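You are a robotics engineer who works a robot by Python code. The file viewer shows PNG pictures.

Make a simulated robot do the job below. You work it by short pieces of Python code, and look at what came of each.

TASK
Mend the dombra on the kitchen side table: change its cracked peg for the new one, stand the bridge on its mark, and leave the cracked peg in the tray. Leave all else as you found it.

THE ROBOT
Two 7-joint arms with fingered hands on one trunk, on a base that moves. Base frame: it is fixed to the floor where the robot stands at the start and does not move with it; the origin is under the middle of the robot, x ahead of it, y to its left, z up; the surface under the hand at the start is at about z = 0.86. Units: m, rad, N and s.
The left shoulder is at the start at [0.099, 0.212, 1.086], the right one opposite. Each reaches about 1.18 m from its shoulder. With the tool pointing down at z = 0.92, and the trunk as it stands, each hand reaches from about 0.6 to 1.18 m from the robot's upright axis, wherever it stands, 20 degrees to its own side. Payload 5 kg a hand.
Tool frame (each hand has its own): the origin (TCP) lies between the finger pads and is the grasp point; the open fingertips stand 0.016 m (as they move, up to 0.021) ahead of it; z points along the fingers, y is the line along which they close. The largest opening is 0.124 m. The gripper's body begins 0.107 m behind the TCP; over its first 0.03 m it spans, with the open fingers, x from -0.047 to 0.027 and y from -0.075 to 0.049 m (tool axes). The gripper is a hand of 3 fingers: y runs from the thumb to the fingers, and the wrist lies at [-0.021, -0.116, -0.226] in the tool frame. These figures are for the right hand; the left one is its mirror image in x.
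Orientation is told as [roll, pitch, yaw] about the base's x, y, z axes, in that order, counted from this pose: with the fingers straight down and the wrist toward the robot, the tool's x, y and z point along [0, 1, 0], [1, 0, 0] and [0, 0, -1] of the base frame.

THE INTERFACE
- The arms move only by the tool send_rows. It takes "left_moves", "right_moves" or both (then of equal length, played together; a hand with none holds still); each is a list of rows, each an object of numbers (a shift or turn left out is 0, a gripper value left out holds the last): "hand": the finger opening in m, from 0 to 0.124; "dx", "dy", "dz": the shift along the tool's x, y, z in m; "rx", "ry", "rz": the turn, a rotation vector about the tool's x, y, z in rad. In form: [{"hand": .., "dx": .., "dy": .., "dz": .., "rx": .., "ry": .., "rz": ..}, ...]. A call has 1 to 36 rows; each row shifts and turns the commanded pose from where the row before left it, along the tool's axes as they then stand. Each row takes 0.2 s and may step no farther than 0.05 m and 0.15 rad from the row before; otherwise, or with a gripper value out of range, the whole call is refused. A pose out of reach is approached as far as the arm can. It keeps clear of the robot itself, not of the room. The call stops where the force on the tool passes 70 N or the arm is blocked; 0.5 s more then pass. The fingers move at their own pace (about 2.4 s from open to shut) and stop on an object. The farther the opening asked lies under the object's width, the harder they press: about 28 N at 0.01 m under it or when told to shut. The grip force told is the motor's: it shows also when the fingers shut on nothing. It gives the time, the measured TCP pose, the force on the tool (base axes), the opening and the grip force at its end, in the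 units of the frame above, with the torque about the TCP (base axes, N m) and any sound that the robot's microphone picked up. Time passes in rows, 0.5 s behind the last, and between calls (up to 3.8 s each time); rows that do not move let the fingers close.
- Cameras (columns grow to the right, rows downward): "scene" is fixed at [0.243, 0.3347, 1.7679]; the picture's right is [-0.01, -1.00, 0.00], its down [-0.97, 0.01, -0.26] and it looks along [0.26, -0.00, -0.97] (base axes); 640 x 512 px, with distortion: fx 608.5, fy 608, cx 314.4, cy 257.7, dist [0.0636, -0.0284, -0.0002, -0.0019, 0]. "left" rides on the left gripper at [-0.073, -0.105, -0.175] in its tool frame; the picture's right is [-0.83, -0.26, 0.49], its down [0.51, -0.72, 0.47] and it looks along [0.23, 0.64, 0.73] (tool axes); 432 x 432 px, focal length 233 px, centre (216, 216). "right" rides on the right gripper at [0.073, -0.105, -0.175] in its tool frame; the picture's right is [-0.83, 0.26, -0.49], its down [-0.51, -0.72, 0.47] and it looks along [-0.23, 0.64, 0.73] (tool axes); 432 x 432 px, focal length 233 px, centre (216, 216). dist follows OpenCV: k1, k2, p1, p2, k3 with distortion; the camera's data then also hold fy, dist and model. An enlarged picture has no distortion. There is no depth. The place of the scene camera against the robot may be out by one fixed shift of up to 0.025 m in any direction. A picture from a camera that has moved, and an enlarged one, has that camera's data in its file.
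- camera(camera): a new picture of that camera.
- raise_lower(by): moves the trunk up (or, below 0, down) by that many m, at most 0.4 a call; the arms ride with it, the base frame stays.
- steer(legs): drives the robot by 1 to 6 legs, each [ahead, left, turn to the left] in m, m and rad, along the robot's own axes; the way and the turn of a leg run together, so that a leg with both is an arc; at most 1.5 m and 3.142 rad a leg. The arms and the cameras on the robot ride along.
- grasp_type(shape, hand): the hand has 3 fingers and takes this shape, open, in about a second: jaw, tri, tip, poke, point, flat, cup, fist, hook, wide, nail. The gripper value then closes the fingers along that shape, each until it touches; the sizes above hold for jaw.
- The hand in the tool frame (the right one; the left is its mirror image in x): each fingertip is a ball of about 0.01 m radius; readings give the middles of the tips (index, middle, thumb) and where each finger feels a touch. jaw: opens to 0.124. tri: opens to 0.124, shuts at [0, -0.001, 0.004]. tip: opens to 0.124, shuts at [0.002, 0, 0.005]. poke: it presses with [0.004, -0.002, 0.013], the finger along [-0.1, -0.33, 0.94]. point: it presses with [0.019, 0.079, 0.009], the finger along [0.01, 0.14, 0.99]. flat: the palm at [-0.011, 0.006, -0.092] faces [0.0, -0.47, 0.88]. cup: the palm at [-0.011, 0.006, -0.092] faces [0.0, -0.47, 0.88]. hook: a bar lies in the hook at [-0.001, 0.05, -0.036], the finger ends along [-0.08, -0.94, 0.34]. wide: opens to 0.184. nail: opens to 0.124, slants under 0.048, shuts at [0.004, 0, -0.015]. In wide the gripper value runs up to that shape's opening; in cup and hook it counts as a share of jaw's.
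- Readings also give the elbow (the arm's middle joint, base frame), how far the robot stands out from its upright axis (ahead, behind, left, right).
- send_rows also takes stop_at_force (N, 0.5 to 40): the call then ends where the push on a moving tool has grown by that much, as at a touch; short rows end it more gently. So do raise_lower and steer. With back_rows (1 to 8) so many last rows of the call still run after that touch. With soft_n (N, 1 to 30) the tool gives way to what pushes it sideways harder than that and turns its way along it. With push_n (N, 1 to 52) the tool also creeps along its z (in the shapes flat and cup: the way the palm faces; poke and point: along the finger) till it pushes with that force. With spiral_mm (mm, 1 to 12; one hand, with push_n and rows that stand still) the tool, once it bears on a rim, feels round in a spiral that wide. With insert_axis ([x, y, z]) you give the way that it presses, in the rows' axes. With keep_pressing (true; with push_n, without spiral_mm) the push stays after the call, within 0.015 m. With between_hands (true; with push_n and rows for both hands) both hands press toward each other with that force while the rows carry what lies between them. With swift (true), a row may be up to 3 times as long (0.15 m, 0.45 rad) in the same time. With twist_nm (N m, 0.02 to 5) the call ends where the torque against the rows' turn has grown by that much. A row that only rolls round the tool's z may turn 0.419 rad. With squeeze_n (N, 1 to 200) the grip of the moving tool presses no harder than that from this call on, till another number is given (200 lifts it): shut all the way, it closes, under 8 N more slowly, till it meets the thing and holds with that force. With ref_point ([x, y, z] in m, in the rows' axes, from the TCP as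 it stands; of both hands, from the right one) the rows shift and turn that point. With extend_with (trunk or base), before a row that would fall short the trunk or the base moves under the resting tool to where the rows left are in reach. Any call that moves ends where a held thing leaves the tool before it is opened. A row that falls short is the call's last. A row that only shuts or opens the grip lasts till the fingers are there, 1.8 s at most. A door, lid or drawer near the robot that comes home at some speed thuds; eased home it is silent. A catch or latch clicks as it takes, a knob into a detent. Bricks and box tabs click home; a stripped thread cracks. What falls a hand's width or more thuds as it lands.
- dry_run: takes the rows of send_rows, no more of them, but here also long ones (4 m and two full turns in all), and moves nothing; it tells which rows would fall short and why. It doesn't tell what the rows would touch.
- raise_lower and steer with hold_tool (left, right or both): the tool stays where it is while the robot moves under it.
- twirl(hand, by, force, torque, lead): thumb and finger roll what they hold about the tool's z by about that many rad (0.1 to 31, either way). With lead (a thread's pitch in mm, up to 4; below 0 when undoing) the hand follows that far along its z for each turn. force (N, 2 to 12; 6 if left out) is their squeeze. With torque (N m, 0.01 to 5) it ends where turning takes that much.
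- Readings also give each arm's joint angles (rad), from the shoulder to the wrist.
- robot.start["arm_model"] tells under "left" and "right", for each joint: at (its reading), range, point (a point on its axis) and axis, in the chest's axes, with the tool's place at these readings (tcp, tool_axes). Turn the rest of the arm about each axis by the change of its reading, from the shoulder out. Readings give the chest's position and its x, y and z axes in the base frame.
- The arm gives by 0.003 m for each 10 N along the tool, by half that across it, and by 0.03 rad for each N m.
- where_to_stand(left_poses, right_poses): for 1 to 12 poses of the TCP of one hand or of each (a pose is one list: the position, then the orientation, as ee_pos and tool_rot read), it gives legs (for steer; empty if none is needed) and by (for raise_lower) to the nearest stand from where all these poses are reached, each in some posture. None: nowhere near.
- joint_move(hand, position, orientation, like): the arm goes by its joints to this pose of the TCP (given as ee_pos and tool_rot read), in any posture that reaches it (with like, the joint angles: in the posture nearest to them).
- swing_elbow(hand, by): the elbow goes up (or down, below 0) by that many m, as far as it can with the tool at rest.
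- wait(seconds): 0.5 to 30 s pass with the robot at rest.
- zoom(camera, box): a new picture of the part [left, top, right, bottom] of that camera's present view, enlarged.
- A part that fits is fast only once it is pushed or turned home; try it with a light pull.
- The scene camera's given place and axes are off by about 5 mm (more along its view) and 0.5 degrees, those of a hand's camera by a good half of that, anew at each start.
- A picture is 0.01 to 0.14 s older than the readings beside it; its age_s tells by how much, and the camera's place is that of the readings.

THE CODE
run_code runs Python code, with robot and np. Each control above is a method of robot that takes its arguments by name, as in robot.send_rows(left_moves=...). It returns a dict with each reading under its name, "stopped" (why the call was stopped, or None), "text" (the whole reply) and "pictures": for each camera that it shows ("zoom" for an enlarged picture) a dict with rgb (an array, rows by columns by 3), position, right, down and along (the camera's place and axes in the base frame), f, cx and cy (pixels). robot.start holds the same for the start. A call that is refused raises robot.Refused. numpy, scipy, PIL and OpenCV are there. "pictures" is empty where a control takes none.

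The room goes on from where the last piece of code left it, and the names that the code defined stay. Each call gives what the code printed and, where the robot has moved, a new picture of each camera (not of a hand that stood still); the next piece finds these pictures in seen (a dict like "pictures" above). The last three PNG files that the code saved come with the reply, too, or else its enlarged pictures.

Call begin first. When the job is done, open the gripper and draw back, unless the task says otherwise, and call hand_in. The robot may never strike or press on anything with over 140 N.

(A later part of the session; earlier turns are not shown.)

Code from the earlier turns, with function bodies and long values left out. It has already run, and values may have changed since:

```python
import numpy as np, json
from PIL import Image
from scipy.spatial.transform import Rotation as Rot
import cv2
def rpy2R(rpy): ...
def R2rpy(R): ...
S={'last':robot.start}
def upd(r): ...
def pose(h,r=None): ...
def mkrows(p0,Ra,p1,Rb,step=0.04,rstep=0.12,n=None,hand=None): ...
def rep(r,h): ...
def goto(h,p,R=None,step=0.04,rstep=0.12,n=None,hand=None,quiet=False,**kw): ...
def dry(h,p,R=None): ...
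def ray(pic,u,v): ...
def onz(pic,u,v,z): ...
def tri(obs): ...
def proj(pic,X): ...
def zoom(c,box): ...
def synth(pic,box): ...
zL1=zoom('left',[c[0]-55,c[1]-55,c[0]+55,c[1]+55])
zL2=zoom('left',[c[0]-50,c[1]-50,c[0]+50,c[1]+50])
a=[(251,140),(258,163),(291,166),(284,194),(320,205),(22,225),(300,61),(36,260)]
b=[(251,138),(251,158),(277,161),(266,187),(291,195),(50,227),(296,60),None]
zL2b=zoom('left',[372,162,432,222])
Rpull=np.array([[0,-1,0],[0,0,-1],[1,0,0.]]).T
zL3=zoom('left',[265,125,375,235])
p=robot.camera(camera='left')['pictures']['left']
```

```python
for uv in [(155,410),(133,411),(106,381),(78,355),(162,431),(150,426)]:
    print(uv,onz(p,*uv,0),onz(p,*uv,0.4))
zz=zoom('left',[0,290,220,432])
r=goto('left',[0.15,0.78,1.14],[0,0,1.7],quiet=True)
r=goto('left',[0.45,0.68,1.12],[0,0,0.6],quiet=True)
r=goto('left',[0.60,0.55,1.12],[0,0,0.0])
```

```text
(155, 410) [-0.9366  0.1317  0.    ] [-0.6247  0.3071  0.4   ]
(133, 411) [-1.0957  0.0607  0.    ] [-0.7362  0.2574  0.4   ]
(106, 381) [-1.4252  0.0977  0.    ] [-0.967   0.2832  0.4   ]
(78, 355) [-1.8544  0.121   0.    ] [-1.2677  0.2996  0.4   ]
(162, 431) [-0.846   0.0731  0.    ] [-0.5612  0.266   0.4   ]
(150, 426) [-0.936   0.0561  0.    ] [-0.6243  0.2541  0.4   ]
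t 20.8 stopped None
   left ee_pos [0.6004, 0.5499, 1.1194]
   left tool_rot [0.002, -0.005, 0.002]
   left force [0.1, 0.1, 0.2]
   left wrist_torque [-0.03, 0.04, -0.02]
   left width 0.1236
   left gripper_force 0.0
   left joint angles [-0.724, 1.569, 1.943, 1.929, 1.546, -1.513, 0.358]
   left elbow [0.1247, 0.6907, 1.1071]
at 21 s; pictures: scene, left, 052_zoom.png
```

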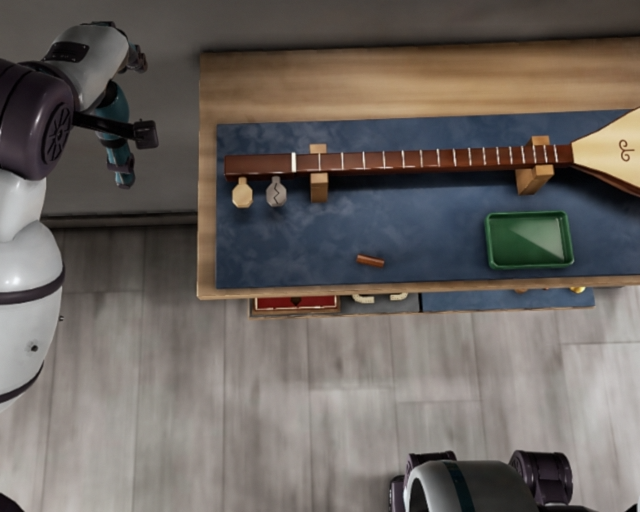

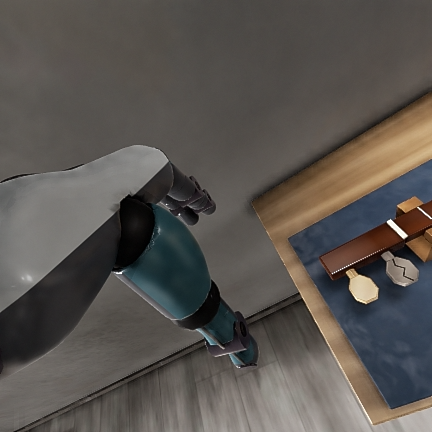

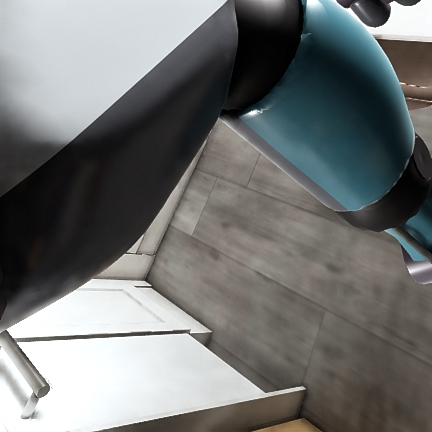

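```python
for i in range(4):
    t0=S['last']['time_s'] if i else robot.wait(seconds=0.5)['time_s']
    r=upd(robot.steer(legs=[[-0.065,0,0]]))
    print(r['time_s']-t0,r['stopped'],r['robot x, y, heading'],r['stands out'])
    if i==0: d0=r['time_s']-t0; print(r['text'])
    if r['stopped'] or r['time_s']-t0>d0*1.4: break
```

```text
1.5999999999999979 None [-0.0648, 0.0029, 0.001] [0.696, 0.296, 0.764, 0.768]
time_s: 22.9
left_ee_pos: [0.5339, 0.5505, 1.1184]
left_tool_rot: [0.002, -0.005, 0.002]
left_force: [-0.1, 0.2, 0.8]
left_wrist_torque: [-0.02, 0.05, 0.0]
left_width: 0.1236
left_gripper_force: 0.1
left_shape: jaw
left_fingertips: [[-0.0083, 0.071, 0.0037], [0.0159, 0.0717, 0.0046], [-0.0003, -0.0726, 0.0017]]
left_joint angles: [-0.724, 1.567, 1.943, 1.929, 1.546, -1.511, 0.358]
left_elbow: [0.0596, 0.6896, 1.1101]
right_ee_pos: [0.4345, -0.3317, 1.101]
right_tool_rot: [-0.001, 0.0, -0.002]
right_force: [-0.2, -0.2, -0.8]
right_wrist_torque: [0.03, 0.02, 0.02]
right_width: 0.1242
right_gripper_force: 0.0
right_shape: jaw
right_fingertips: [[0.0089, 0.0713, 0.0034], [-0.016, 0.0724, 0.0054], [0.0, -0.0718, 0.0022]]
right_joint angles: [2.398, 1.471, -1.049, 2.414, -1.545, 1.655, -2.21]
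right_elbow: [0.1068, -0.6852, 1.1215]
trunk travel left (down, up): [-0.277, 0.287]
robot x, y, heading: [-0.0648, 0.0029, 0.001]
stands out: [0.696, 0.296, 0.764, 0.768]
chest position: [0.0185, -0.0007, 1.0997]
chest axes: [[0.8078, 0.0, -0.5895], [0.0, 1.0, 0.0], [0.5895, 0.0, 0.8078]]
1.5 None [-0.1305, -0.0016, -0.0] [0.696, 0.296, 0.764, 0.768]
1.6000000000000014 None [-0.1976, 0.0012, -0.002] [0.696, 0.296, 0.764, 0.768]
3.8000000000000007 stopped in leg 1: the robot was blocked (the scanner: something stands in the base's way); the commanded pose is now the measured one [-0.2435, -0.0059, 0.002] [0.695, 0.297, 0.764, 0.768]
at 30 s; pictures: scene, right, left
```

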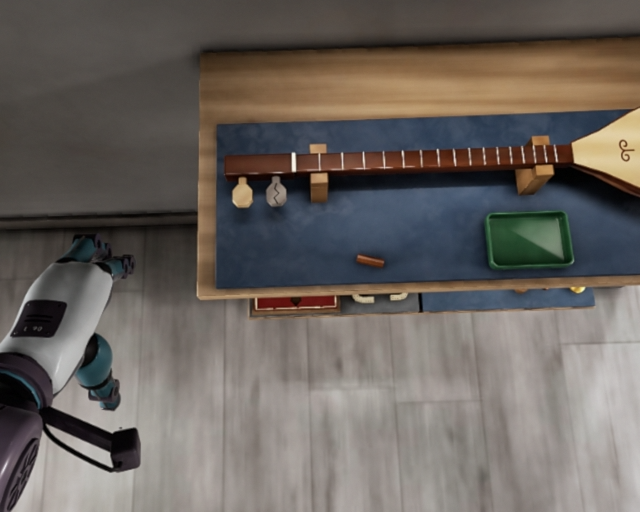

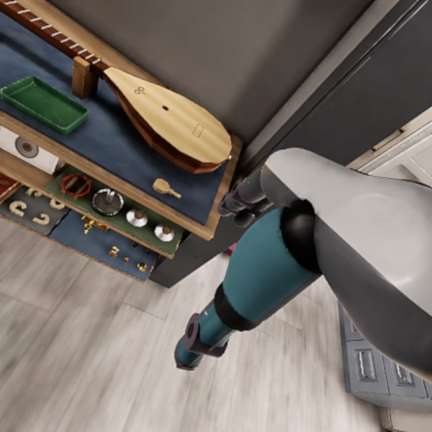

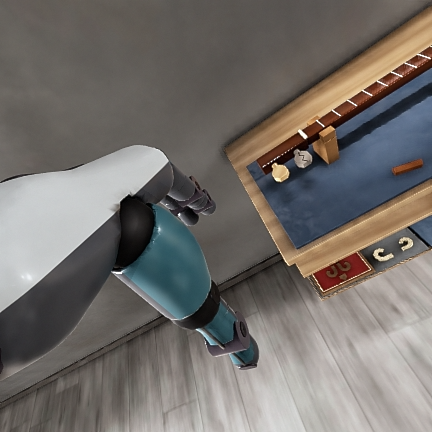

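```python
picR3=seen['right']
from scipy.optimize import least_squares
AM=robot.start['arm_model']
def fk(h,q,r=None,pts=False):
    r=r or S['last']; m=AM[h]
    R=np.eye(3);t=np.zeros(3);P=[]
    for i in range(7):
        a=np.array(m['axis'][i]);a=a/np.linalg.norm(a);p=np.array(m['point'][i])
        P.append(R@p+t)
        Ri=Rot.from_rotvec(a*(q[i]-m['at'][i])).as_matrix()
        t=R@(p-Ri@p)+t;R=R@Ri
    C=np.array(r['chest axes']).T;c=np.array(r['chest position'])
    pos=C@(R@np.array(m['tcp'])+t)+c;Rt=C@R@np.array(m['tool_axes']).T
    if pts: return pos,Rt,[C@x+c for x in P]
    return pos,Rt
for h in ['left','right']:
    p,Rt,P=fk(h,S['last'][h+'_joint angles'],pts=True); print(p,R2rpy(Rt),P[3],S['last'][h+'_ee_pos'],S['last'][h+'_elbow'])
def ik(h,p,R,q0,w=0.003):
    rg=np.array(AM[h]['range']);mid=rg.mean(1);half=(rg[:,1]-rg[:,0])/2
    def f(q):
        pp,RR=fk(h,q)
        return np.r_[pp-p,0.3*Rot.from_matrix(RR@R.T).as_rotvec(),w*((q-mid)/half)**3]
    s=least_squares(f,np.clip(q0,rg[:,0]+1e-3,rg[:,1]-1e-3),bounds=(rg[:,0],rg[:,1]))
    return s.x,np.linalg.norm(s.fun[:6]),np.min(np.minimum(s.x-rg[:,0],rg[:,1]-s.x))
def iks(h,p,R,n=25):
    rg=np.array(AM[h]['range']);out=[];rng=np.random.default_rng(0)
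    for i in range(n):
        q,e,mg=ik(h,np.array(p),R,rng.uniform(rg[:,0],rg[:,1]))
        if e<0.002 and not any(np.abs(q-o[0]).max()<0.15 for o in out): out.append((q,e,mg))
    for q,e,mg in sorted(out,key=lambda o:-o[2]):
        print(np.round(q,2),'margin',round(mg,2),'elbow',fk(h,q,pts=True)[2][3])
    return out
for p in ([0.57,0.389,0.945],[0.47,0.389,0.945]):
    print(p);o=iks('left',p,Rpull)
```

```text
[0.3569 0.5509 1.1206] [ 0.0016 -0.0085  0.004 ] [-0.1155  0.6911  1.1079] [0.3574, 0.5485, 1.1192] [-0.1134, 0.6899, 1.1086]
[ 0.2551 -0.3308  1.1007] [-0.0019  0.0011 -0.    ] [-0.0703 -0.6837  1.1214] [0.2561, -0.3312, 1.1001] [-0.0708, -0.6869, 1.1208]
[0.57, 0.389, 0.945]
[ 1.84  1.29 -1.22  2.12  0.74 -1.03 -2.13] margin 0.39 elbow [0.0148 0.663  1.0413]
[-0.16  2.    0.57  2.12  0.68 -0.74 -1.71] margin 0.39 elbow [0.0324 0.6392 1.2193]
[ 1.68  1.27 -1.04  2.12 -2.4   1.06  0.96] margin 0.39 elbow [0.0143 0.6601 1.0186]
[-0.31  1.93  0.77  2.12 -2.43  0.8   1.32] margin 0.39 elbow [0.0261 0.6519 1.1798]
[ 1.22 -0.1   0.44  2.12  0.05 -1.78  2.7 ] margin 0.23 elbow [0.1502 0.1778 0.7108]
[ 2.86 -0.4   2.41  2.12  2.4   0.99 -2.09] margin 0.0 elbow [0.2274 0.0476 1.3439]
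[0.47, 0.389, 0.945]
[ 1.63  1.46 -1.05  2.36  0.71 -1.04 -2.04] margin 0.16 elbow [-0.0648  0.6849  1.0591]
[ 0.18  1.87  0.25  2.36  0.61 -0.82 -1.69] margin 0.16 elbow [-0.0468  0.6666  1.2095]
[ 1.26  1.42 -0.64  2.36 -2.43  1.09  1.04] margin 0.16 elbow [-0.0659  0.6824  1.03  ]
[-0.11  1.73  0.61  2.36 -2.47  0.92  1.27] margin 0.15 elbow [-0.058   0.682   1.1385]
[ 1.11 -0.07  0.47  2.36  0.15 -1.92  2.73] margin 0.09 elbow [0.1044 0.1935 0.6782]
[ 2.92 -0.4   2.41  2.36  2.42  1.14 -2.24] margin 0.0 elbow [0.2116 0.0477 1.3655]
at 30 s; pictures: none, as the robot has not moved
```

```python
q,e,mg=ik('left',np.array([0.47,0.5,1.12]),Rpull,np.array([0.0,1.87,0.4,2.3,0.61,-0.82,-1.69]));print(q,e,mg)
q0=np.array(S['last']['left_joint angles'])
for s in np.linspace(0,1,7):
    p,Rt,P=fk('left',q0+(q-q0)*s,pts=True);print(p,'cam',p+Rt@np.array([-0.073,-0.105,-0.175]),'wrist',P[5],'elb',P[3])
r=upd(robot.joint_move(hand='left',position=[0.47,0.5,1.12],orientation=[float(np.pi),float(np.pi/2),0.0],like=[float(x) for x in q]));rep(r,'left')
print(pose('left')[1])
```

```text
[ 0.2223  1.5434  0.7822  2.1726  1.2309 -1.1296 -2.4875] 2.1278633593657874e-05 0.34069526338603584
[0.3569 0.5509 1.1206] cam [0.2508 0.4772 1.2945] wrist [0.2391 0.5714 1.3451] elb [-0.1155  0.6911  1.1079]
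[0.3659 0.565  1.1055] cam [0.2236 0.4858 1.2485] wrist [0.2424 0.5561 1.3277] elb [-0.1165  0.6913  1.1059]
[0.383  0.5767 1.0992] cam [0.2092 0.5132 1.2121] wrist [0.2448 0.5409 1.3098] elb [-0.1172  0.6914  1.1033]
[0.4063 0.5792 1.1011] cam [0.2119 0.5483 1.192 ] wrist [0.2461 0.5256 1.2914] elb [-0.1176  0.6915  1.1003]
[0.4318 0.5678 1.1083] cam [0.2314 0.5774 1.1901] wrist [0.2466 0.5103 1.2728] elb [-0.1174  0.6916  1.0968]
[0.4547 0.5408 1.1162] cam [0.2621 0.5882 1.2036] wrist [0.246  0.4946 1.2542] elb [-0.1167  0.6916  1.0932]
[0.47 0.5  1.12] cam [0.295 0.573 1.225] wrist [0.2445 0.4786 1.2358] elb [-0.1154  0.6915  1.0895]
t 35.2 stopped None
   left ee_pos [0.4706, 0.5013, 1.1197]
   left tool_rot [1.632, 1.569, -1.507]
   left force [0.3, 0.2, -0.4]
   left wrist_torque [0.01, 0.01, -0.01]
   left width 0.1237
   left gripper_force 0.0
   left joint angles [0.757, 2.346, -0.284, 2.173, 1.342, -0.29, -2.124]
   left elbow [-0.1521, 0.5609, 1.4169]
[[ 0.0026  0.0001  1.    ]
 [-1.     -0.0018  0.0026]
 [ 0.0018 -1.      0.0001]]
at 35 s; pictures: scene, left
```

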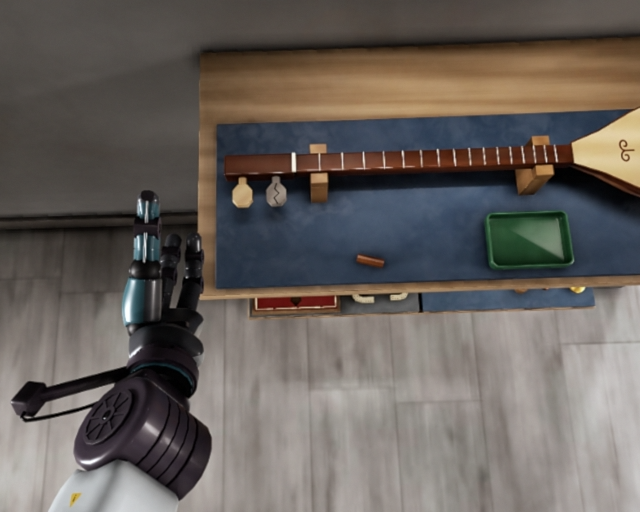

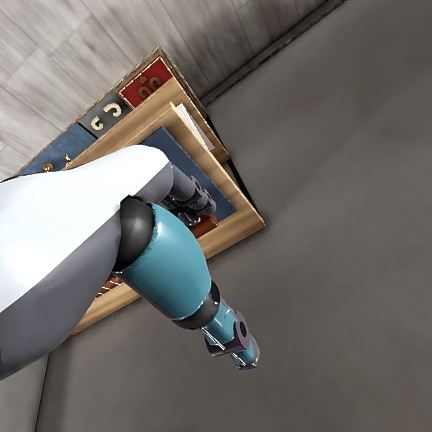

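```python
r=upd(robot.send_rows(left_moves=[{'hand':0.04}]+[{}]*3));print(r['left_fingertips'],r['left_width'])
r=upd(robot.swing_elbow(hand='left',by=-0.2));rep(r,'left')
dry('right',[0.45,-0.1,1.1])
r=goto('right',[0.45,-0.1,1.1],quiet=True)
dry('right',[0.50,0.18,1.02],[0,0,0.6])
```

```text
[[-0.0078, 0.0297, 0.0051], [0.015, 0.0304, 0.0049], [-0.0006, -0.0314, 0.0038]] 0.0402
t 39.8 stopped None
   left ee_pos [0.4707, 0.5009, 1.1201]
   left tool_rot [1.524, 1.568, -1.611]
   left force [-0.7, 0.1, 0.3]
   left wrist_torque [0.01, 0.0, 0.03]
   left width 0.04
   left gripper_force 0.0
   left joint angles [0.974, 1.862, -0.161, 2.171, 1.319, -0.812, -2.368]
   left elbow [-0.1567, 0.6699, 1.2234]
every row is in reach
right fingertips at the last pose, as now bent (base frame): [[0.52, -0.091, 1.096], [0.521, -0.116, 1.095], [0.377, -0.099, 1.098]]
every row is in reach
right fingertips at the last pose, as now bent (base frame): [[0.554, 0.228, 1.017], [0.569, 0.208, 1.016], [0.441, 0.14, 1.019]]
at 42 s; pictures: scene, right, left
```

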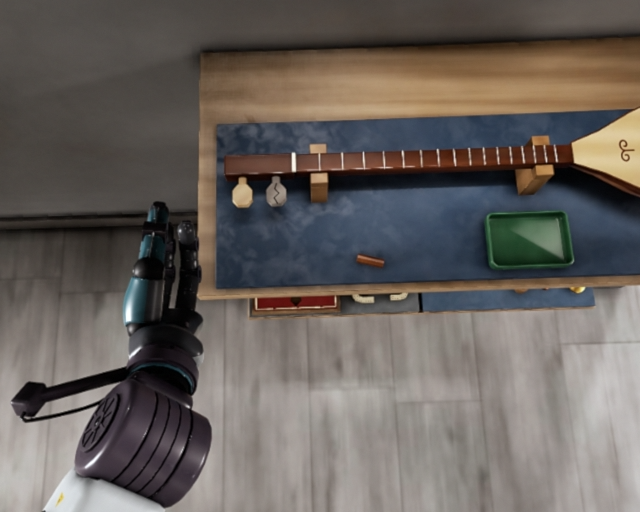

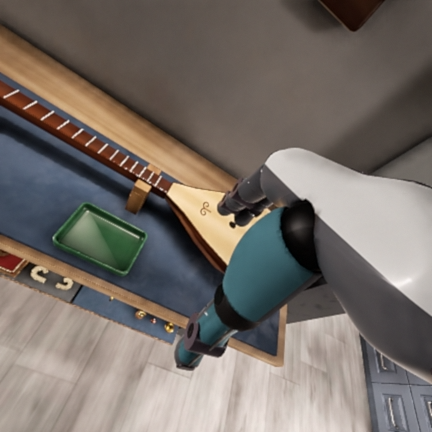

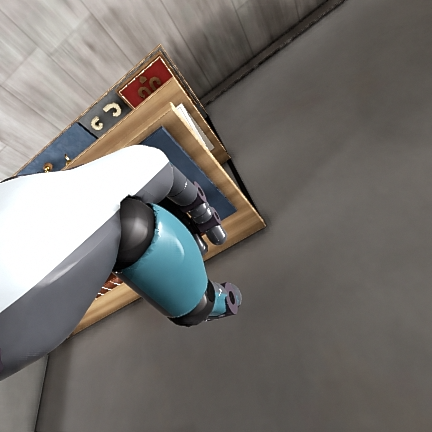

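```python
picR4=seen['right']
zR4t=zoom('right',[45,185,155,295])
r=goto('right',[0.50,0.10,1.02],[0,0,0.3],quiet=True)
picR5=robot.camera(camera='right')['pictures']['right']
c=proj(picR5,[0.49,0.246,0.872]);print(c)
zR5b=zoom('right',[c[0]-30,c[1]-30,c[0]+30,c[1]+30])
r=goto('right',[0.52,0.20,1.02],[0,0,0.7])
picR6=robot.camera(camera='right')['pictures']['right']
c=proj(picR6,[0.49,0.246,0.872]);print(c)
zR6b=zoom('right',[c[0]-30,c[1]-30,c[0]+30,c[1]+30])
c=proj(picR6,[0.57,0.389,0.945]);print(c)
zR6p=zoom('right',[c[0]-40,c[1]-40,c[0]+40,c[1]+40])
```

```text
[ 80.2125 231.9514]
t 45.5 stopped None
   right ee_pos [0.5187, 0.2011, 1.0183]
   right tool_rot [0.003, 0.005, 0.696]
   right force [-0.7, 0.4, 0.0]
   right wrist_torque [-0.03, 0.0, 0.02]
   right width 0.1242
   right gripper_force 0.1
   right joint angles [2.253, 0.255, -1.306, 1.613, -1.897, 1.337, -2.473]
   right elbow [0.3286, -0.301, 1.1208]
[131.9596 277.4185]
[158.1133 153.6147]
at 46 s; pictures: scene, right, left, 074_zoom.png, 077_zoom.png, 078_zoom.png
```

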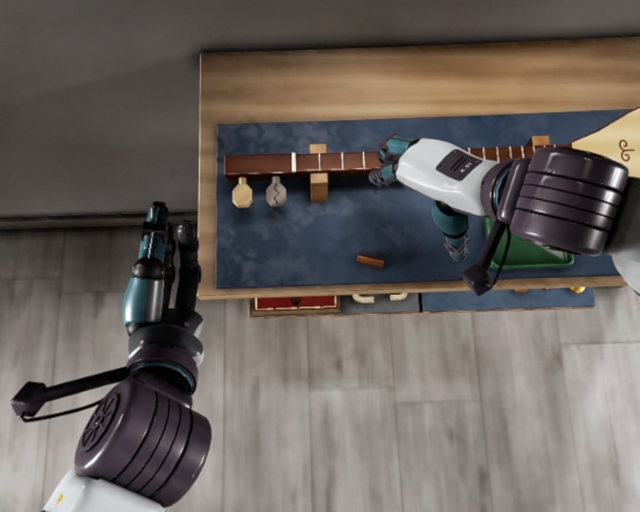

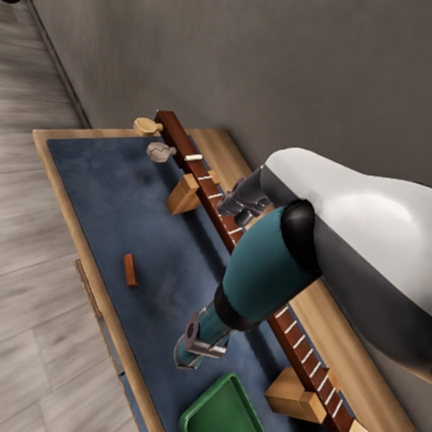

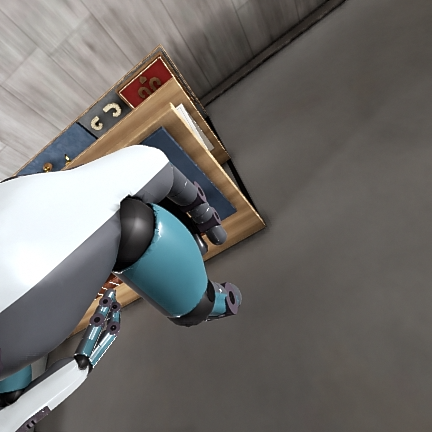

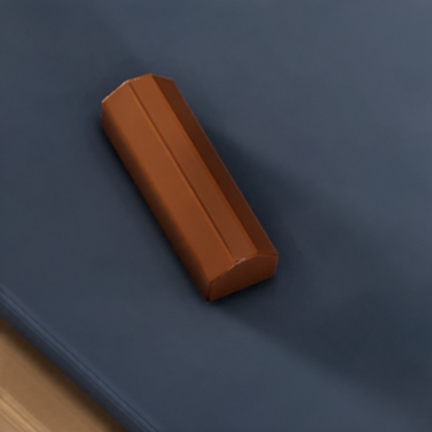

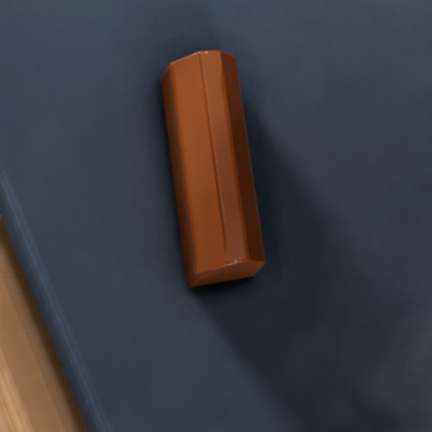

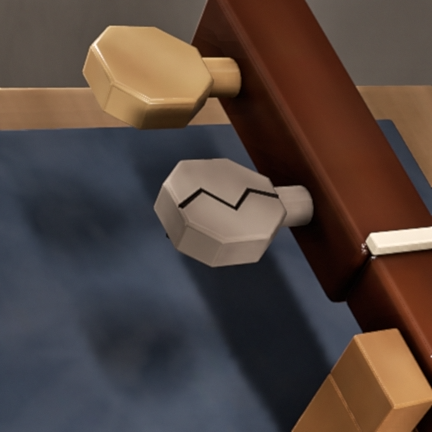

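```python
rr=[(277,196),(247,190),(237,208),(201,190),(180,207)]
l3=[(221,202),(227,216),(249,219),(245,240),(271,246)]
for i in range(5):
    print(i,tri([(zL1,*a[i]),(zL2,*b[i]),(zL3,*l3[i])]),tri([(zL1,*a[i]),(zL2,*b[i]),(zR6p,*rr[i])]), onz(zR6p,*rr[i],0.9515))
print('bridge')
# right end: front bottom, back bottom, ridge front, ridge back, front shoulder, back shoulder ; left end: ridge front, back, front shoulder
b5=[(209,301),(276,274),(235,263),(257,254),(209,283),(279,256),(129,81),(151,73),(102,103)]
b6=[(190,287),(254,276),(226,264),(247,260),(196,274),(265,262),(199,53),(220,50),(169,65)]
for i in range(len(b5)): print(i,tri([(zR5b,*b5[i]),(zR6b,*b6[i])]))
print(tri([(zR5b,209,301),(zR6b,190,287),(zL2b,355,210)]))
print(tri([(zR5b,209,283),(zR6b,196,274),(zL2b,361,181)]))
print(tri([(zR5b,102,103),(zR6b,169,65),(zL2b,79,264)]))
print('cradle',tri([(zL3,343,128),(zR6p,396,404)]))
```

```text
0 (array([0.585 , 0.3894, 0.9505]), [0.0007, 0.0013, 0.002]) (array([0.5852, 0.389 , 0.9523]), [0.0007, 0.0006, 0.0011]) [0.5872 0.3904 0.9515]
1 (array([0.576 , 0.3924, 0.952 ]), [0.0002, 0.0011, 0.0013]) (array([0.5772, 0.392 , 0.9521]), [0.001, 0.0002, 0.001]) [0.5789 0.393  0.9515]
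2 (array([0.5705, 0.3862, 0.9503]), [0.0005, 0.001, 0.0015]) (array([0.5708, 0.3858, 0.952 ]), [0.001, 0.0007, 0.0015]) [0.5731 0.3871 0.9515]
3 (array([0.5628, 0.3929, 0.9509]), [0.0004, 0.0011, 0.0015]) (array([0.5635, 0.3927, 0.952 ]), [0.0008, 0.0005, 0.0012]) [0.5653 0.3938 0.9515]
4 (array([0.5539, 0.3878, 0.9515]), [0.0003, 0.0011, 0.0013]) (array([0.555 , 0.3875, 0.952 ]), [0.001, 0.0004, 0.0012]) [0.5568 0.3886 0.9515]
bridge
0 (array([0.4837, 0.2388, 0.8581]), [0.0002, 0.0002])
1 (array([0.4953, 0.2358, 0.8582]), [0.0, 0.0])
2 (array([0.4876, 0.2383, 0.8708]), [0.0002, 0.0002])
3 (array([0.4914, 0.2374, 0.8706]), [0.0001, 0.0001])
4 (array([0.4837, 0.2396, 0.8652]), [0.0001, 0.0001])
5 (array([0.4963, 0.2367, 0.864 ]), [0.0002, 0.0002])
6 (array([0.4981, 0.2782, 0.8709]), [0.0001, 0.0001])
7 (array([0.5019, 0.2773, 0.8712]), [0.0001, 0.0001])
8 (array([0.4937, 0.2793, 0.8656]), [0.0001, 0.0001])
(array([0.4794, 0.2357, 0.8716]), [0.0007, 0.0013, 0.0008])
(array([0.479 , 0.2361, 0.8803]), [0.0009, 0.0013, 0.0005])
(array([0.4887, 0.274 , 0.8806]), [0.0009, 0.0012, 0.0004])
cradle (array([0.6023, 0.3298, 0.931 ]), [0.0027, 0.0027])
at 46 s; pictures: none, as the robot has not moved
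```

```python
for sh in ['tri','tip','jaw']:
    r=upd(robot.grasp_type(shape=sh,hand='left'))
    for w in [0.03,0.012]:
        r=upd(robot.send_rows(left_moves=[{'hand':w}]+[{}]*4));print(sh,w,r['left_fingertips'],r['left_width'])
    im=robot.camera(camera='left')['pictures']['left']['rgb']
    Image.fromarray(im).save(f'shape_{sh}.png')
```

```text
tri 0.03 [[-0.0118, 0.0242, 0.0051], [0.0122, 0.0249, 0.0049], [0.0006, -0.026, 0.0036]] 0.032
tri 0.012 [[-0.0118, 0.0161, 0.0046], [0.0122, 0.0154, 0.0049], [-0.0001, -0.0165, 0.0036]] 0.0122
tip 0.03 [[-0.0022, 0.0243, 0.0057], [0.0127, -0.0054, -0.056], [0.0004, -0.0262, 0.0027]] 0.0317
tip 0.012 [[-0.0021, 0.0161, 0.0048], [0.0129, -0.0047, -0.0568], [-0.0006, -0.0174, 0.0039]] 0.0115
jaw 0.03 [[-0.0083, 0.0237, 0.0051], [0.015, 0.0238, 0.0047], [-0.0002, -0.0267, 0.0041]] 0.0294
jaw 0.012 [[-0.0093, 0.0157, 0.0052], [0.0151, 0.016, 0.0048], [-0.0001, -0.0165, 0.0042]] 0.0113
at 65 s; pictures: scene, left, shape_tri.png, shape_tip.png, shape_jaw.png
```

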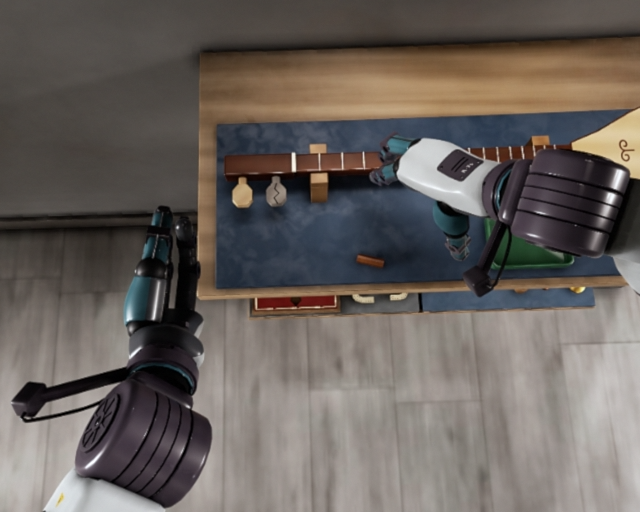

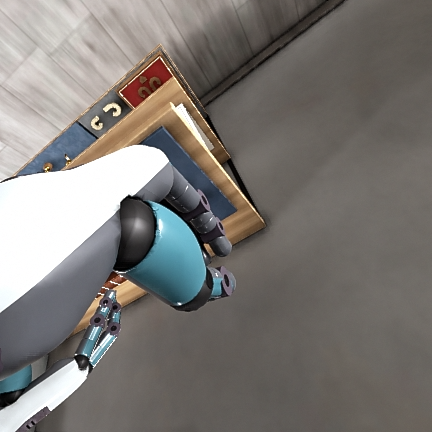

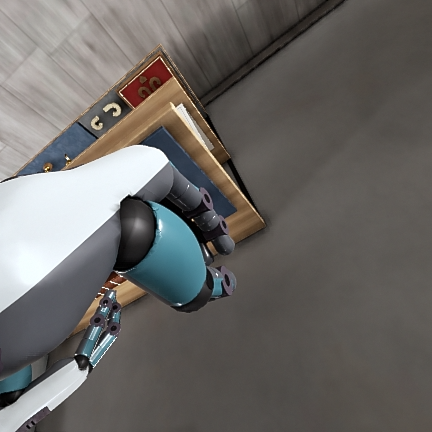

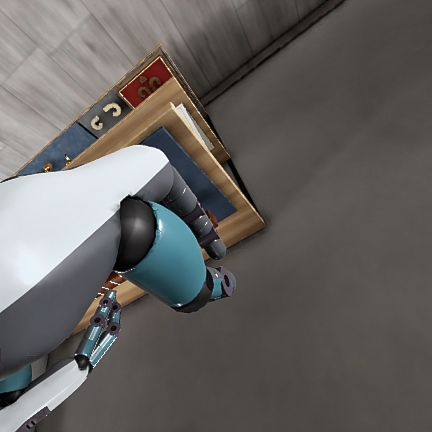

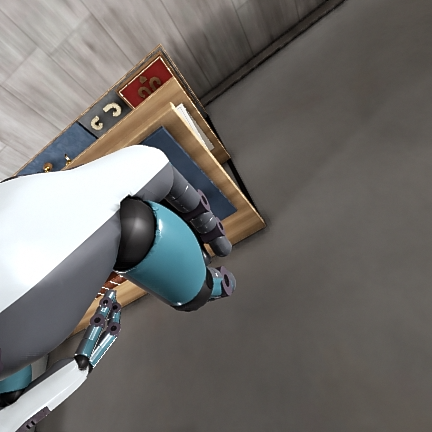

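```python
r=upd(robot.grasp_type(shape='tri',hand='left'))
r=upd(robot.send_rows(left_moves=[{'hand':0.036}]+[{}]*2))
YAW=0.02
RP=Rot.from_euler('z',YAW).as_matrix()@Rpull
AX=RP[:,2].copy()
PEG=np.array([0.5703,0.3893,0.9455])
dry('left',PEG-AX*0.07+[0,0,0.06],RP)
r=goto('left',PEG-AX*0.07+[0,0,0.06],RP,quiet=True)
r=goto('left',PEG-AX*0.06,RP,step=0.02)
r=upd(robot.wait(seconds=0.6));rep(r,'left')
pr=robot.camera(camera='right')['pictures']['right']
c=proj(pr,PEG-AX*0.03)
z=zoom('right',[c[0]-60,c[1]-60,c[0]+60,c[1]+60])
zl=zoom('left',[170,200,290,320])
```

```text
every row is in reach
left fingertips at the last pose, as now bent (base frame): [[0.504, 0.401, 0.978], [0.504, 0.377, 0.977], [0.502, 0.389, 1.034]]
t 71.3 stopped None
   left ee_pos [0.5086, 0.3888, 0.946]
   left tool_rot [2.307, 1.566, -0.818]
   left force [0.2, -0.5, -0.5]
   left wrist_torque [0.02, 0.0, -0.01]
   left width 0.0364
   left gripper_force 0.0
   left joint angles [0.031, 1.958, 0.367, 2.267, 0.607, -0.787, -1.623]
   left elbow [-0.0086, 0.6491, 1.2299]
t 71.9 stopped None
   left ee_pos [0.5085, 0.3889, 0.9456]
   left tool_rot [2.095, 1.568, -1.028]
   left force [-0.1, 0.0, 0.0]
   left wrist_torque [0.0, -0.03, 0.01]
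   left width 0.0364
   left gripper_force 0.1
   left joint angles [0.033, 1.958, 0.367, 2.267, 0.607, -0.787, -1.625]
   left elbow [-0.0086, 0.6491, 1.2299]
at 72 s; pictures: scene, left, 100_zoom.png, 101_zoom.png
```

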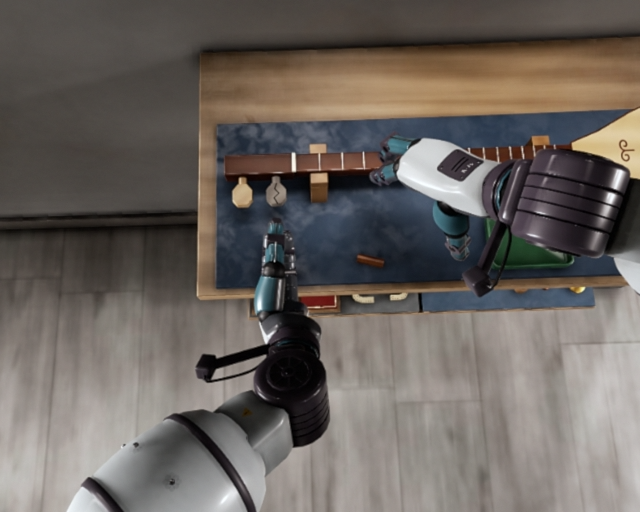

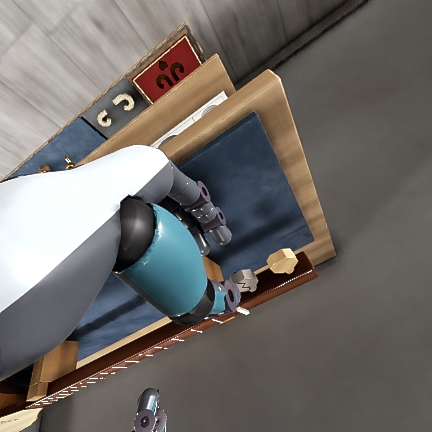

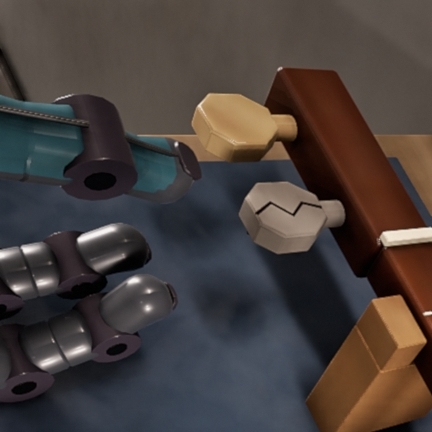

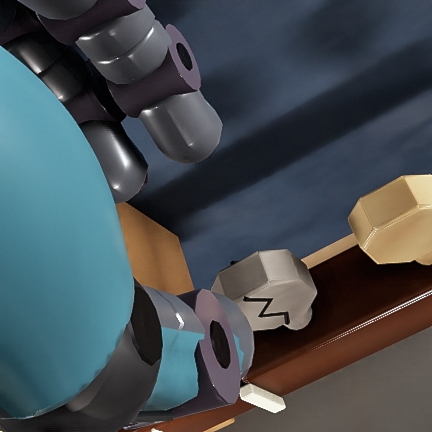

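```python
def pegmodel(C,R,t=0.006):
    # R: columns x (width), y (thickness), z (axis toward the tip)
    o=[(0.0069,-0.0165),(0.0142,-0.0075),(0.0142,0.0068),(0.006,0.0163),(-0.006,0.0163),(-0.0142,0.0068),(-0.0142,-0.0075),(-0.0069,-0.0165)]
    L=[]
    for s in (-t,t):
        pts=[C+R@np.array([x,s,z_]) for x,z_ in o]
        L+=[(pts[i],pts[(i+1)%8]) for i in range(8)]
    L.append((C-R[:,2]*0.02,C+R[:,2]*0.05))
    return L
def overlay(pic,lines=(),balls=(),pts=(),name='ov.png',s=2):
    im=cv2.resize(np.ascontiguousarray(pic['rgb']).astype(np.uint8),None,fx=s,fy=s,interpolation=cv2.INTER_CUBIC)
    P=lambda X: tuple(int(round(v)) for v in proj(pic,X)*s)
    for A_,B_ in lines: cv2.line(im,P(A_),P(B_),(0,255,0),1,cv2.LINE_AA)
    for X in balls:
        d=(X-pic['position'])@pic['along']; cv2.circle(im,P(X),int(0.01*pic['f']/d*s),(255,255,0),1,cv2.LINE_AA)
    for X in pts: cv2.drawMarker(im,P(X),(255,0,0),cv2.MARKER_CROSS,10,1)
    Image.fromarray(im).save(name)
def tips(h):
    p,R=pose(h); return [p+R@np.array(t) for t in S['last'][h+'_fingertips']]
overlay(z,pegmodel(PEG,RP),tips('left'),name='ov1.png')
overlay(zl,pegmodel(PEG,RP),tips('left'),name='ov2.png')
print(tri([(zl,272,299),(z,294,214)]),tri([(zl,261,316),(z,271,203)]))
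```

```text
(array([0.5768, 0.3916, 0.9435]), [0.0014, 0.0014]) (array([0.5628, 0.3904, 0.9525]), [0.0015, 0.0015])
at 72 s; pictures: ov1.png, ov2.png
```

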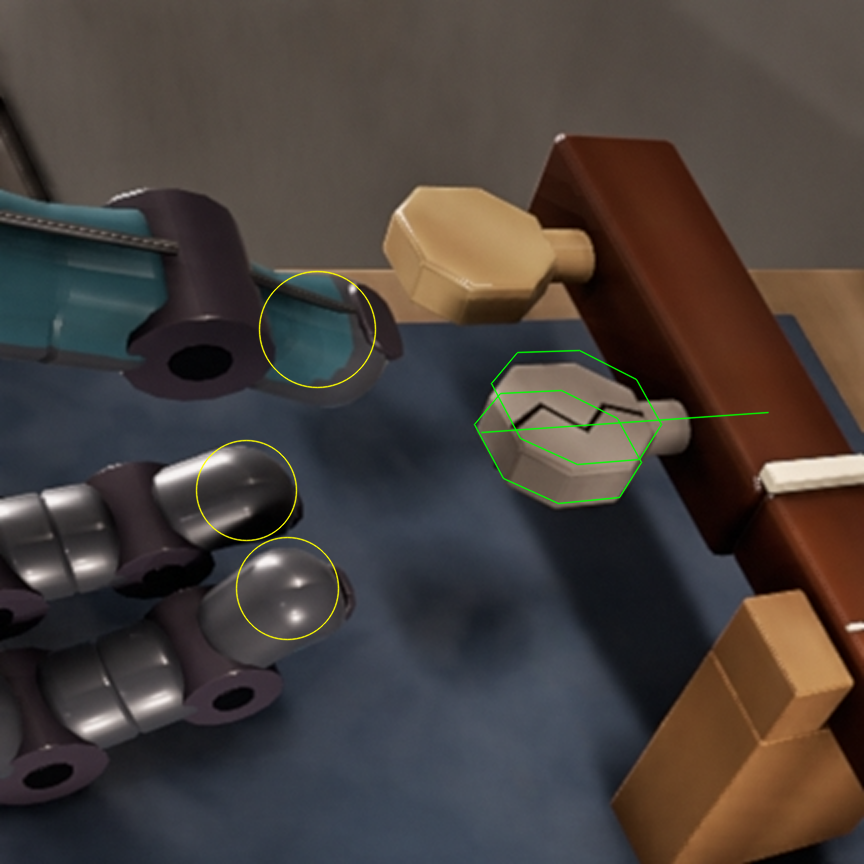

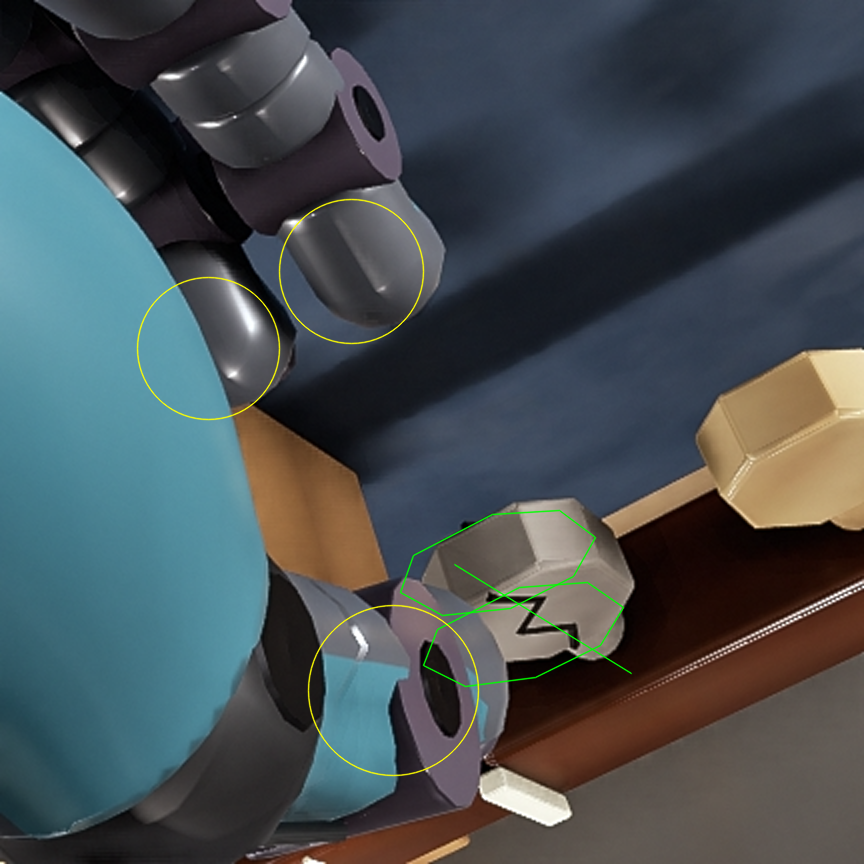

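```python
zl_pre=zl; zr_pre=z
r=goto('left',PEG-AX*0.04,RP,step=0.01,stop_at_force=4)
zs=zoom('scene',[235,165,320,250])
```

```text
t 73.4 stopped None
   left ee_pos [0.5315, 0.3882, 0.9448]
   left tool_rot [2.153, 1.567, -0.973]
   left force [0.0, 0.2, -0.6]
   left wrist_torque [0.0, -0.01, 0.01]
   left width 0.0364
   left gripper_force 0.0
   left joint angles [-0.017, 2.011, 0.396, 2.215, 0.609, -0.752, -1.593]
   left elbow [0.0124, 0.6385, 1.2424]
at 73 s; pictures: scene, left, 104_zoom.png
```

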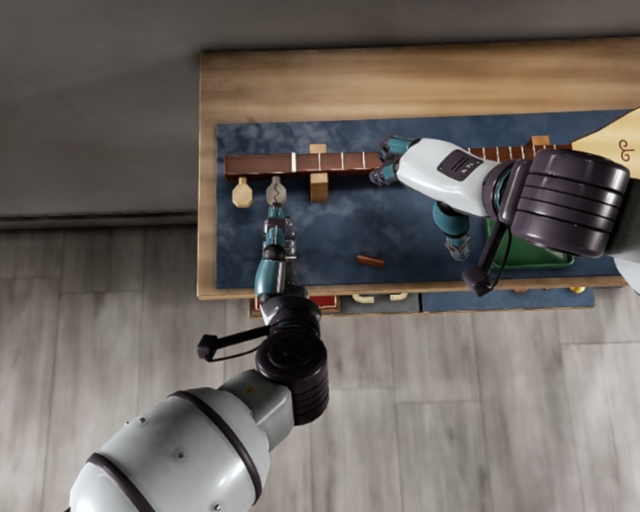

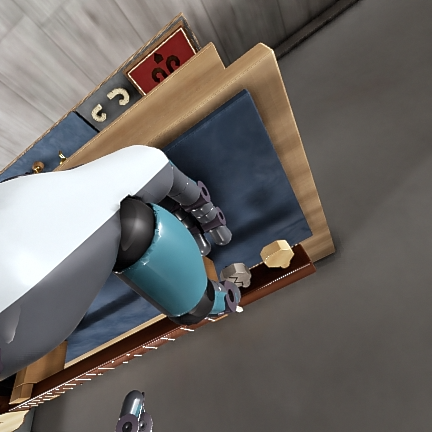

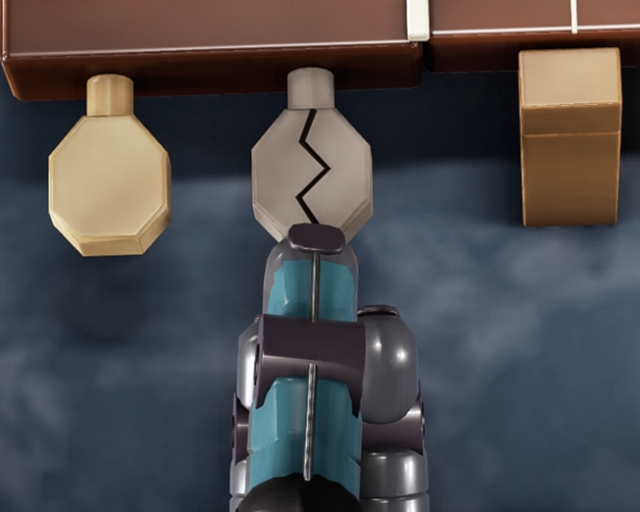

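```python
PEG=np.array([0.5703,0.3901,0.9455])
r=goto('left',PEG-AX*0.0045,RP,step=0.008,stop_at_force=4)
r=upd(robot.send_rows(left_moves=[{'hand':0.02}]+[{}]*3));rep(r,'left')
pr=robot.camera(camera='right')['pictures']['right']
c=proj(pr,PEG)
z=zoom('right',[c[0]-40,c[1]-40,c[0]+40,c[1]+40])
zs=zoom('scene',[235,155,320,240])
zl=zoom('left',[180,220,270,310])
```

```text
t 75.3 stopped None
   left ee_pos [0.5669, 0.3907, 0.9446]
   left tool_rot [-0.524, 1.567, 2.64]
   left force [0.0, 0.1, 0.7]
   left wrist_torque [0.0, 0.04, 0.03]
   left width 0.0364
   left gripper_force 0.0
   left joint angles [-0.068, 2.084, 0.433, 2.129, 0.644, -0.709, -1.581]
   left elbow [0.0396, 0.6213, 1.2585]
t 77.0 stopped None
   left ee_pos [0.5675, 0.3905, 0.946]
   left tool_rot [-0.599, 1.566, 2.565]
   left force [-0.8, 0.8, -0.9]
   left wrist_torque [0.0, -0.01, -0.03]
   left width 0.021
   left gripper_force 0.1
   left joint angles [-0.065, 2.084, 0.431, 2.128, 0.646, -0.707, -1.583]
   left elbow [0.0386, 0.6194, 1.2586]
at 77 s; pictures: scene, left, 109_zoom.png, 110_zoom.png, 111_zoom.png
```

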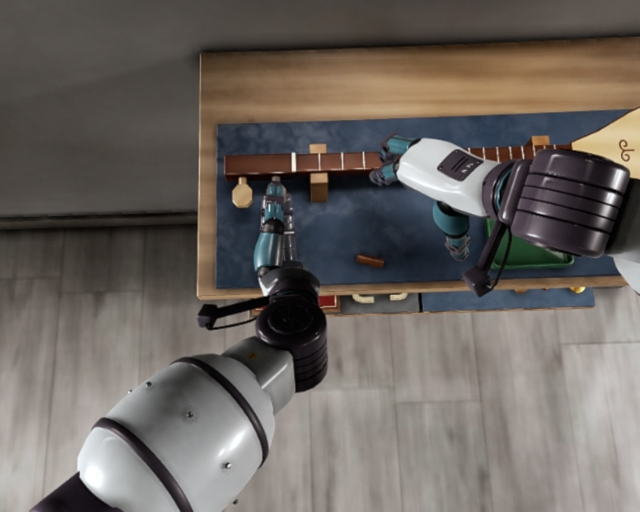

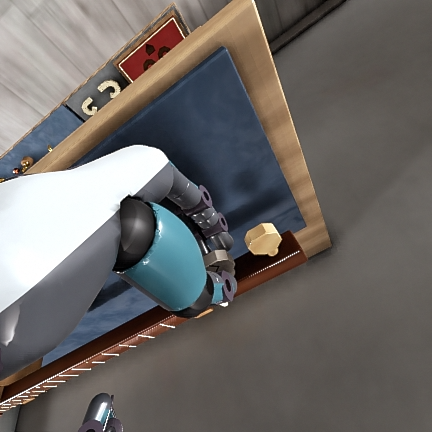

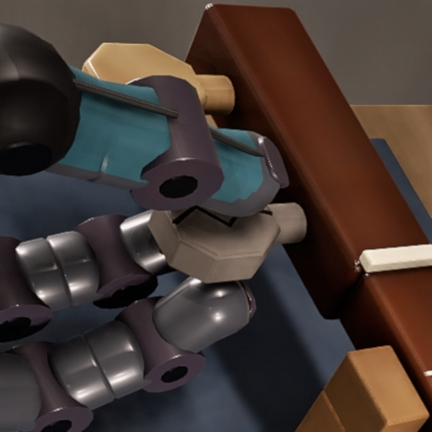

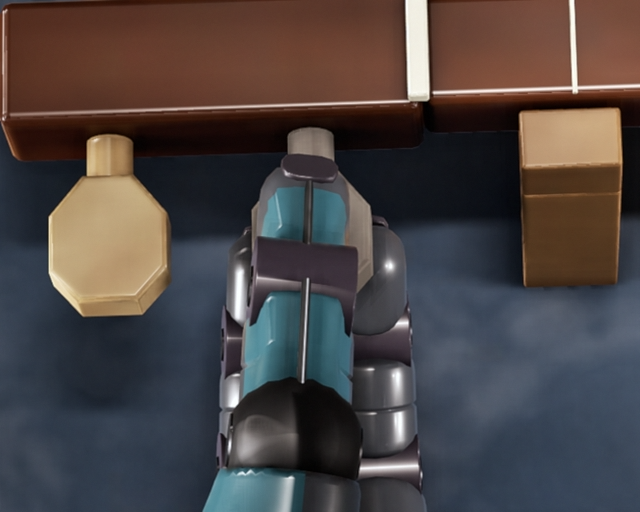

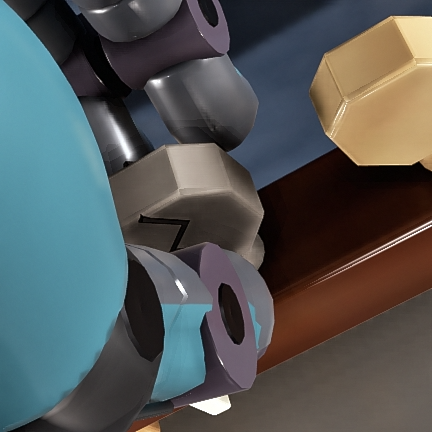

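```python
def show(r,h):
    print('t',r['time_s'],'stop:',r['stopped'])
    print('  pos',r[h+'_ee_pos'],'F',r[h+'_force'],'T',r[h+'_wrist_torque'],'w',r[h+'_width'],'g',r[h+'_gripper_force'])
    ex={k:v for k,v in r.items() if not k.startswith(('left_','right_')) and k not in ('stopped','text','time_s','pictures','trunk travel left (down, up)','robot x, y, heading','stands out','chest position','chest axes')}
    ex.update({k:v for k,v in r.items() if k.startswith(h+'_') and k[len(h)+1:] not in ('ee_pos','tool_rot','force','wrist_torque','width','gripper_force','shape','joint angles','elbow')})
    print('  ',ex)
def L(rows,**kw):
    r=upd(robot.send_rows(left_moves=rows,**kw)); show(r,'left'); return r
def Rr(rows,**kw):
    r=upd(robot.send_rows(right_moves=rows,**kw)); show(r,'right'); return r
r=L([{'dz':-0.0015},{},{}])
r=L([{'hand':0.0}]+[{}]*5,squeeze_n=6)
r=upd(robot.wait(seconds=1.0));show(r,'left');print(r['text'])
```

```text
t 77.6 stop: None
  pos [0.5655, 0.39, 0.9455] F [-0.8, 0.1, -0.3] T [0.0, -0.03, 0.02] w 0.0215 g 0.0
   {"left joints allow a turn about the tool's z of": [2.443, -4.538], 'stops so far': 1, 'left_mean force': [-0.19, 0.04, 0.24], 'left_fingertips': [[-0.0125, 0.0198, 0.0053], [0.012, 0.019, 0.004], [0.0002, -0.0209, 0.0033]]}
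t 79.8 stop: None
  pos [0.5656, 0.3901, 0.9452] F [0.5, 0.9, -0.6] T [0.01, 0.0, 0.01] w 0.0098 g 6.1
   {"left joints allow a turn about the tool's z of": [2.443, -4.538], 'stops so far': 1, 'left_mean force': [0.04, 0.15, -0.03], 'left_fingertips': [[-0.0114, 0.0138, 0.0043], [0.0132, 0.0141, 0.0051], [-0.0002, -0.0152, 0.0026]], 'left_touch': [[-0.0126, 0.0066, 0.0057], [0.012, 0.0055, 0.0054], [0.0001, -0.0058, 0.0026]]}
t 80.8 stop: None
  pos [0.5656, 0.3901, 0.9452] F [-0.5, 0.3, -0.5] T [-0.03, 0.01, 0.0] w 0.0098 g 6.3
   {'stops so far': 1, 'left_mean force': [-0.16, 0.53, 0.0], 'left_fingertips': [[-0.0114, 0.0138, 0.0043], [0.0132, 0.0141, 0.0051], [-0.0002, -0.0152, 0.0026]], 'left_touch': [[-0.0119, 0.0062, 0.0057], [0.0123, 0.0065, 0.0057], [-0.0002, -0.0052, 0.004]]}
time_s: 80.8
left_ee_pos: [0.5656, 0.3901, 0.9452]
left_tool_rot: [-0.571, 1.565, 2.593]
left_force: [-0.5, 0.3, -0.5]
left_mean force: [-0.16, 0.53, 0.0]
left_wrist_torque: [-0.03, 0.01, 0.0]
left_width: 0.0098
left_gripper_force: 6.3
left_shape: tri
left_fingertips: [[-0.0114, 0.0138, 0.0043], [0.0132, 0.0141, 0.0051], [-0.0002, -0.0152, 0.0026]]
left_touch: [[-0.0119, 0.0062, 0.0057], [0.0123, 0.0065, 0.0057], [-0.0002, -0.0052, 0.004]]
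left_joint angles: [-0.061, 2.08, 0.428, 2.133, 0.644, -0.71, -1.585]
left_elbow: [0.0378, 0.6223, 1.2563]
right_ee_pos: [0.5184, 0.2009, 1.0183]
right_tool_rot: [-0.003, 0.0, 0.698]
right_force: [0.3, 0.4, -0.1]
right_mean force: [0.06, 0.12, 0.4]
right_wrist_torque: [0.0, 0.01, 0.02]
right_width: 0.1242
right_gripper_force: 0.1
right_shape: jaw
right_fingertips: [[0.0089, 0.0713, 0.0034], [-0.016, 0.0724, 0.0054], [0.0, -0.0718, 0.0022]]
right_joint angles: [2.255, 0.257, -1.307, 1.618, -1.904, 1.335, -2.471]
right_elbow: [0.3278, -0.2988, 1.1232]
trunk travel left (down, up): [-0.277, 0.287]
robot x, y, heading: [-0.2435, -0.0059, 0.002]
stands out: [0.852, 0.297, 0.719, 0.38]
chest position: [-0.1597, 0.001, 1.1004]
chest axes: [[0.8084, -0.0002, -0.5886], [0.0002, 1.0, -0.0001], [0.5886, -0.0001, 0.8084]]
stops so far: 1
at 81 s; pictures: scene, left
```

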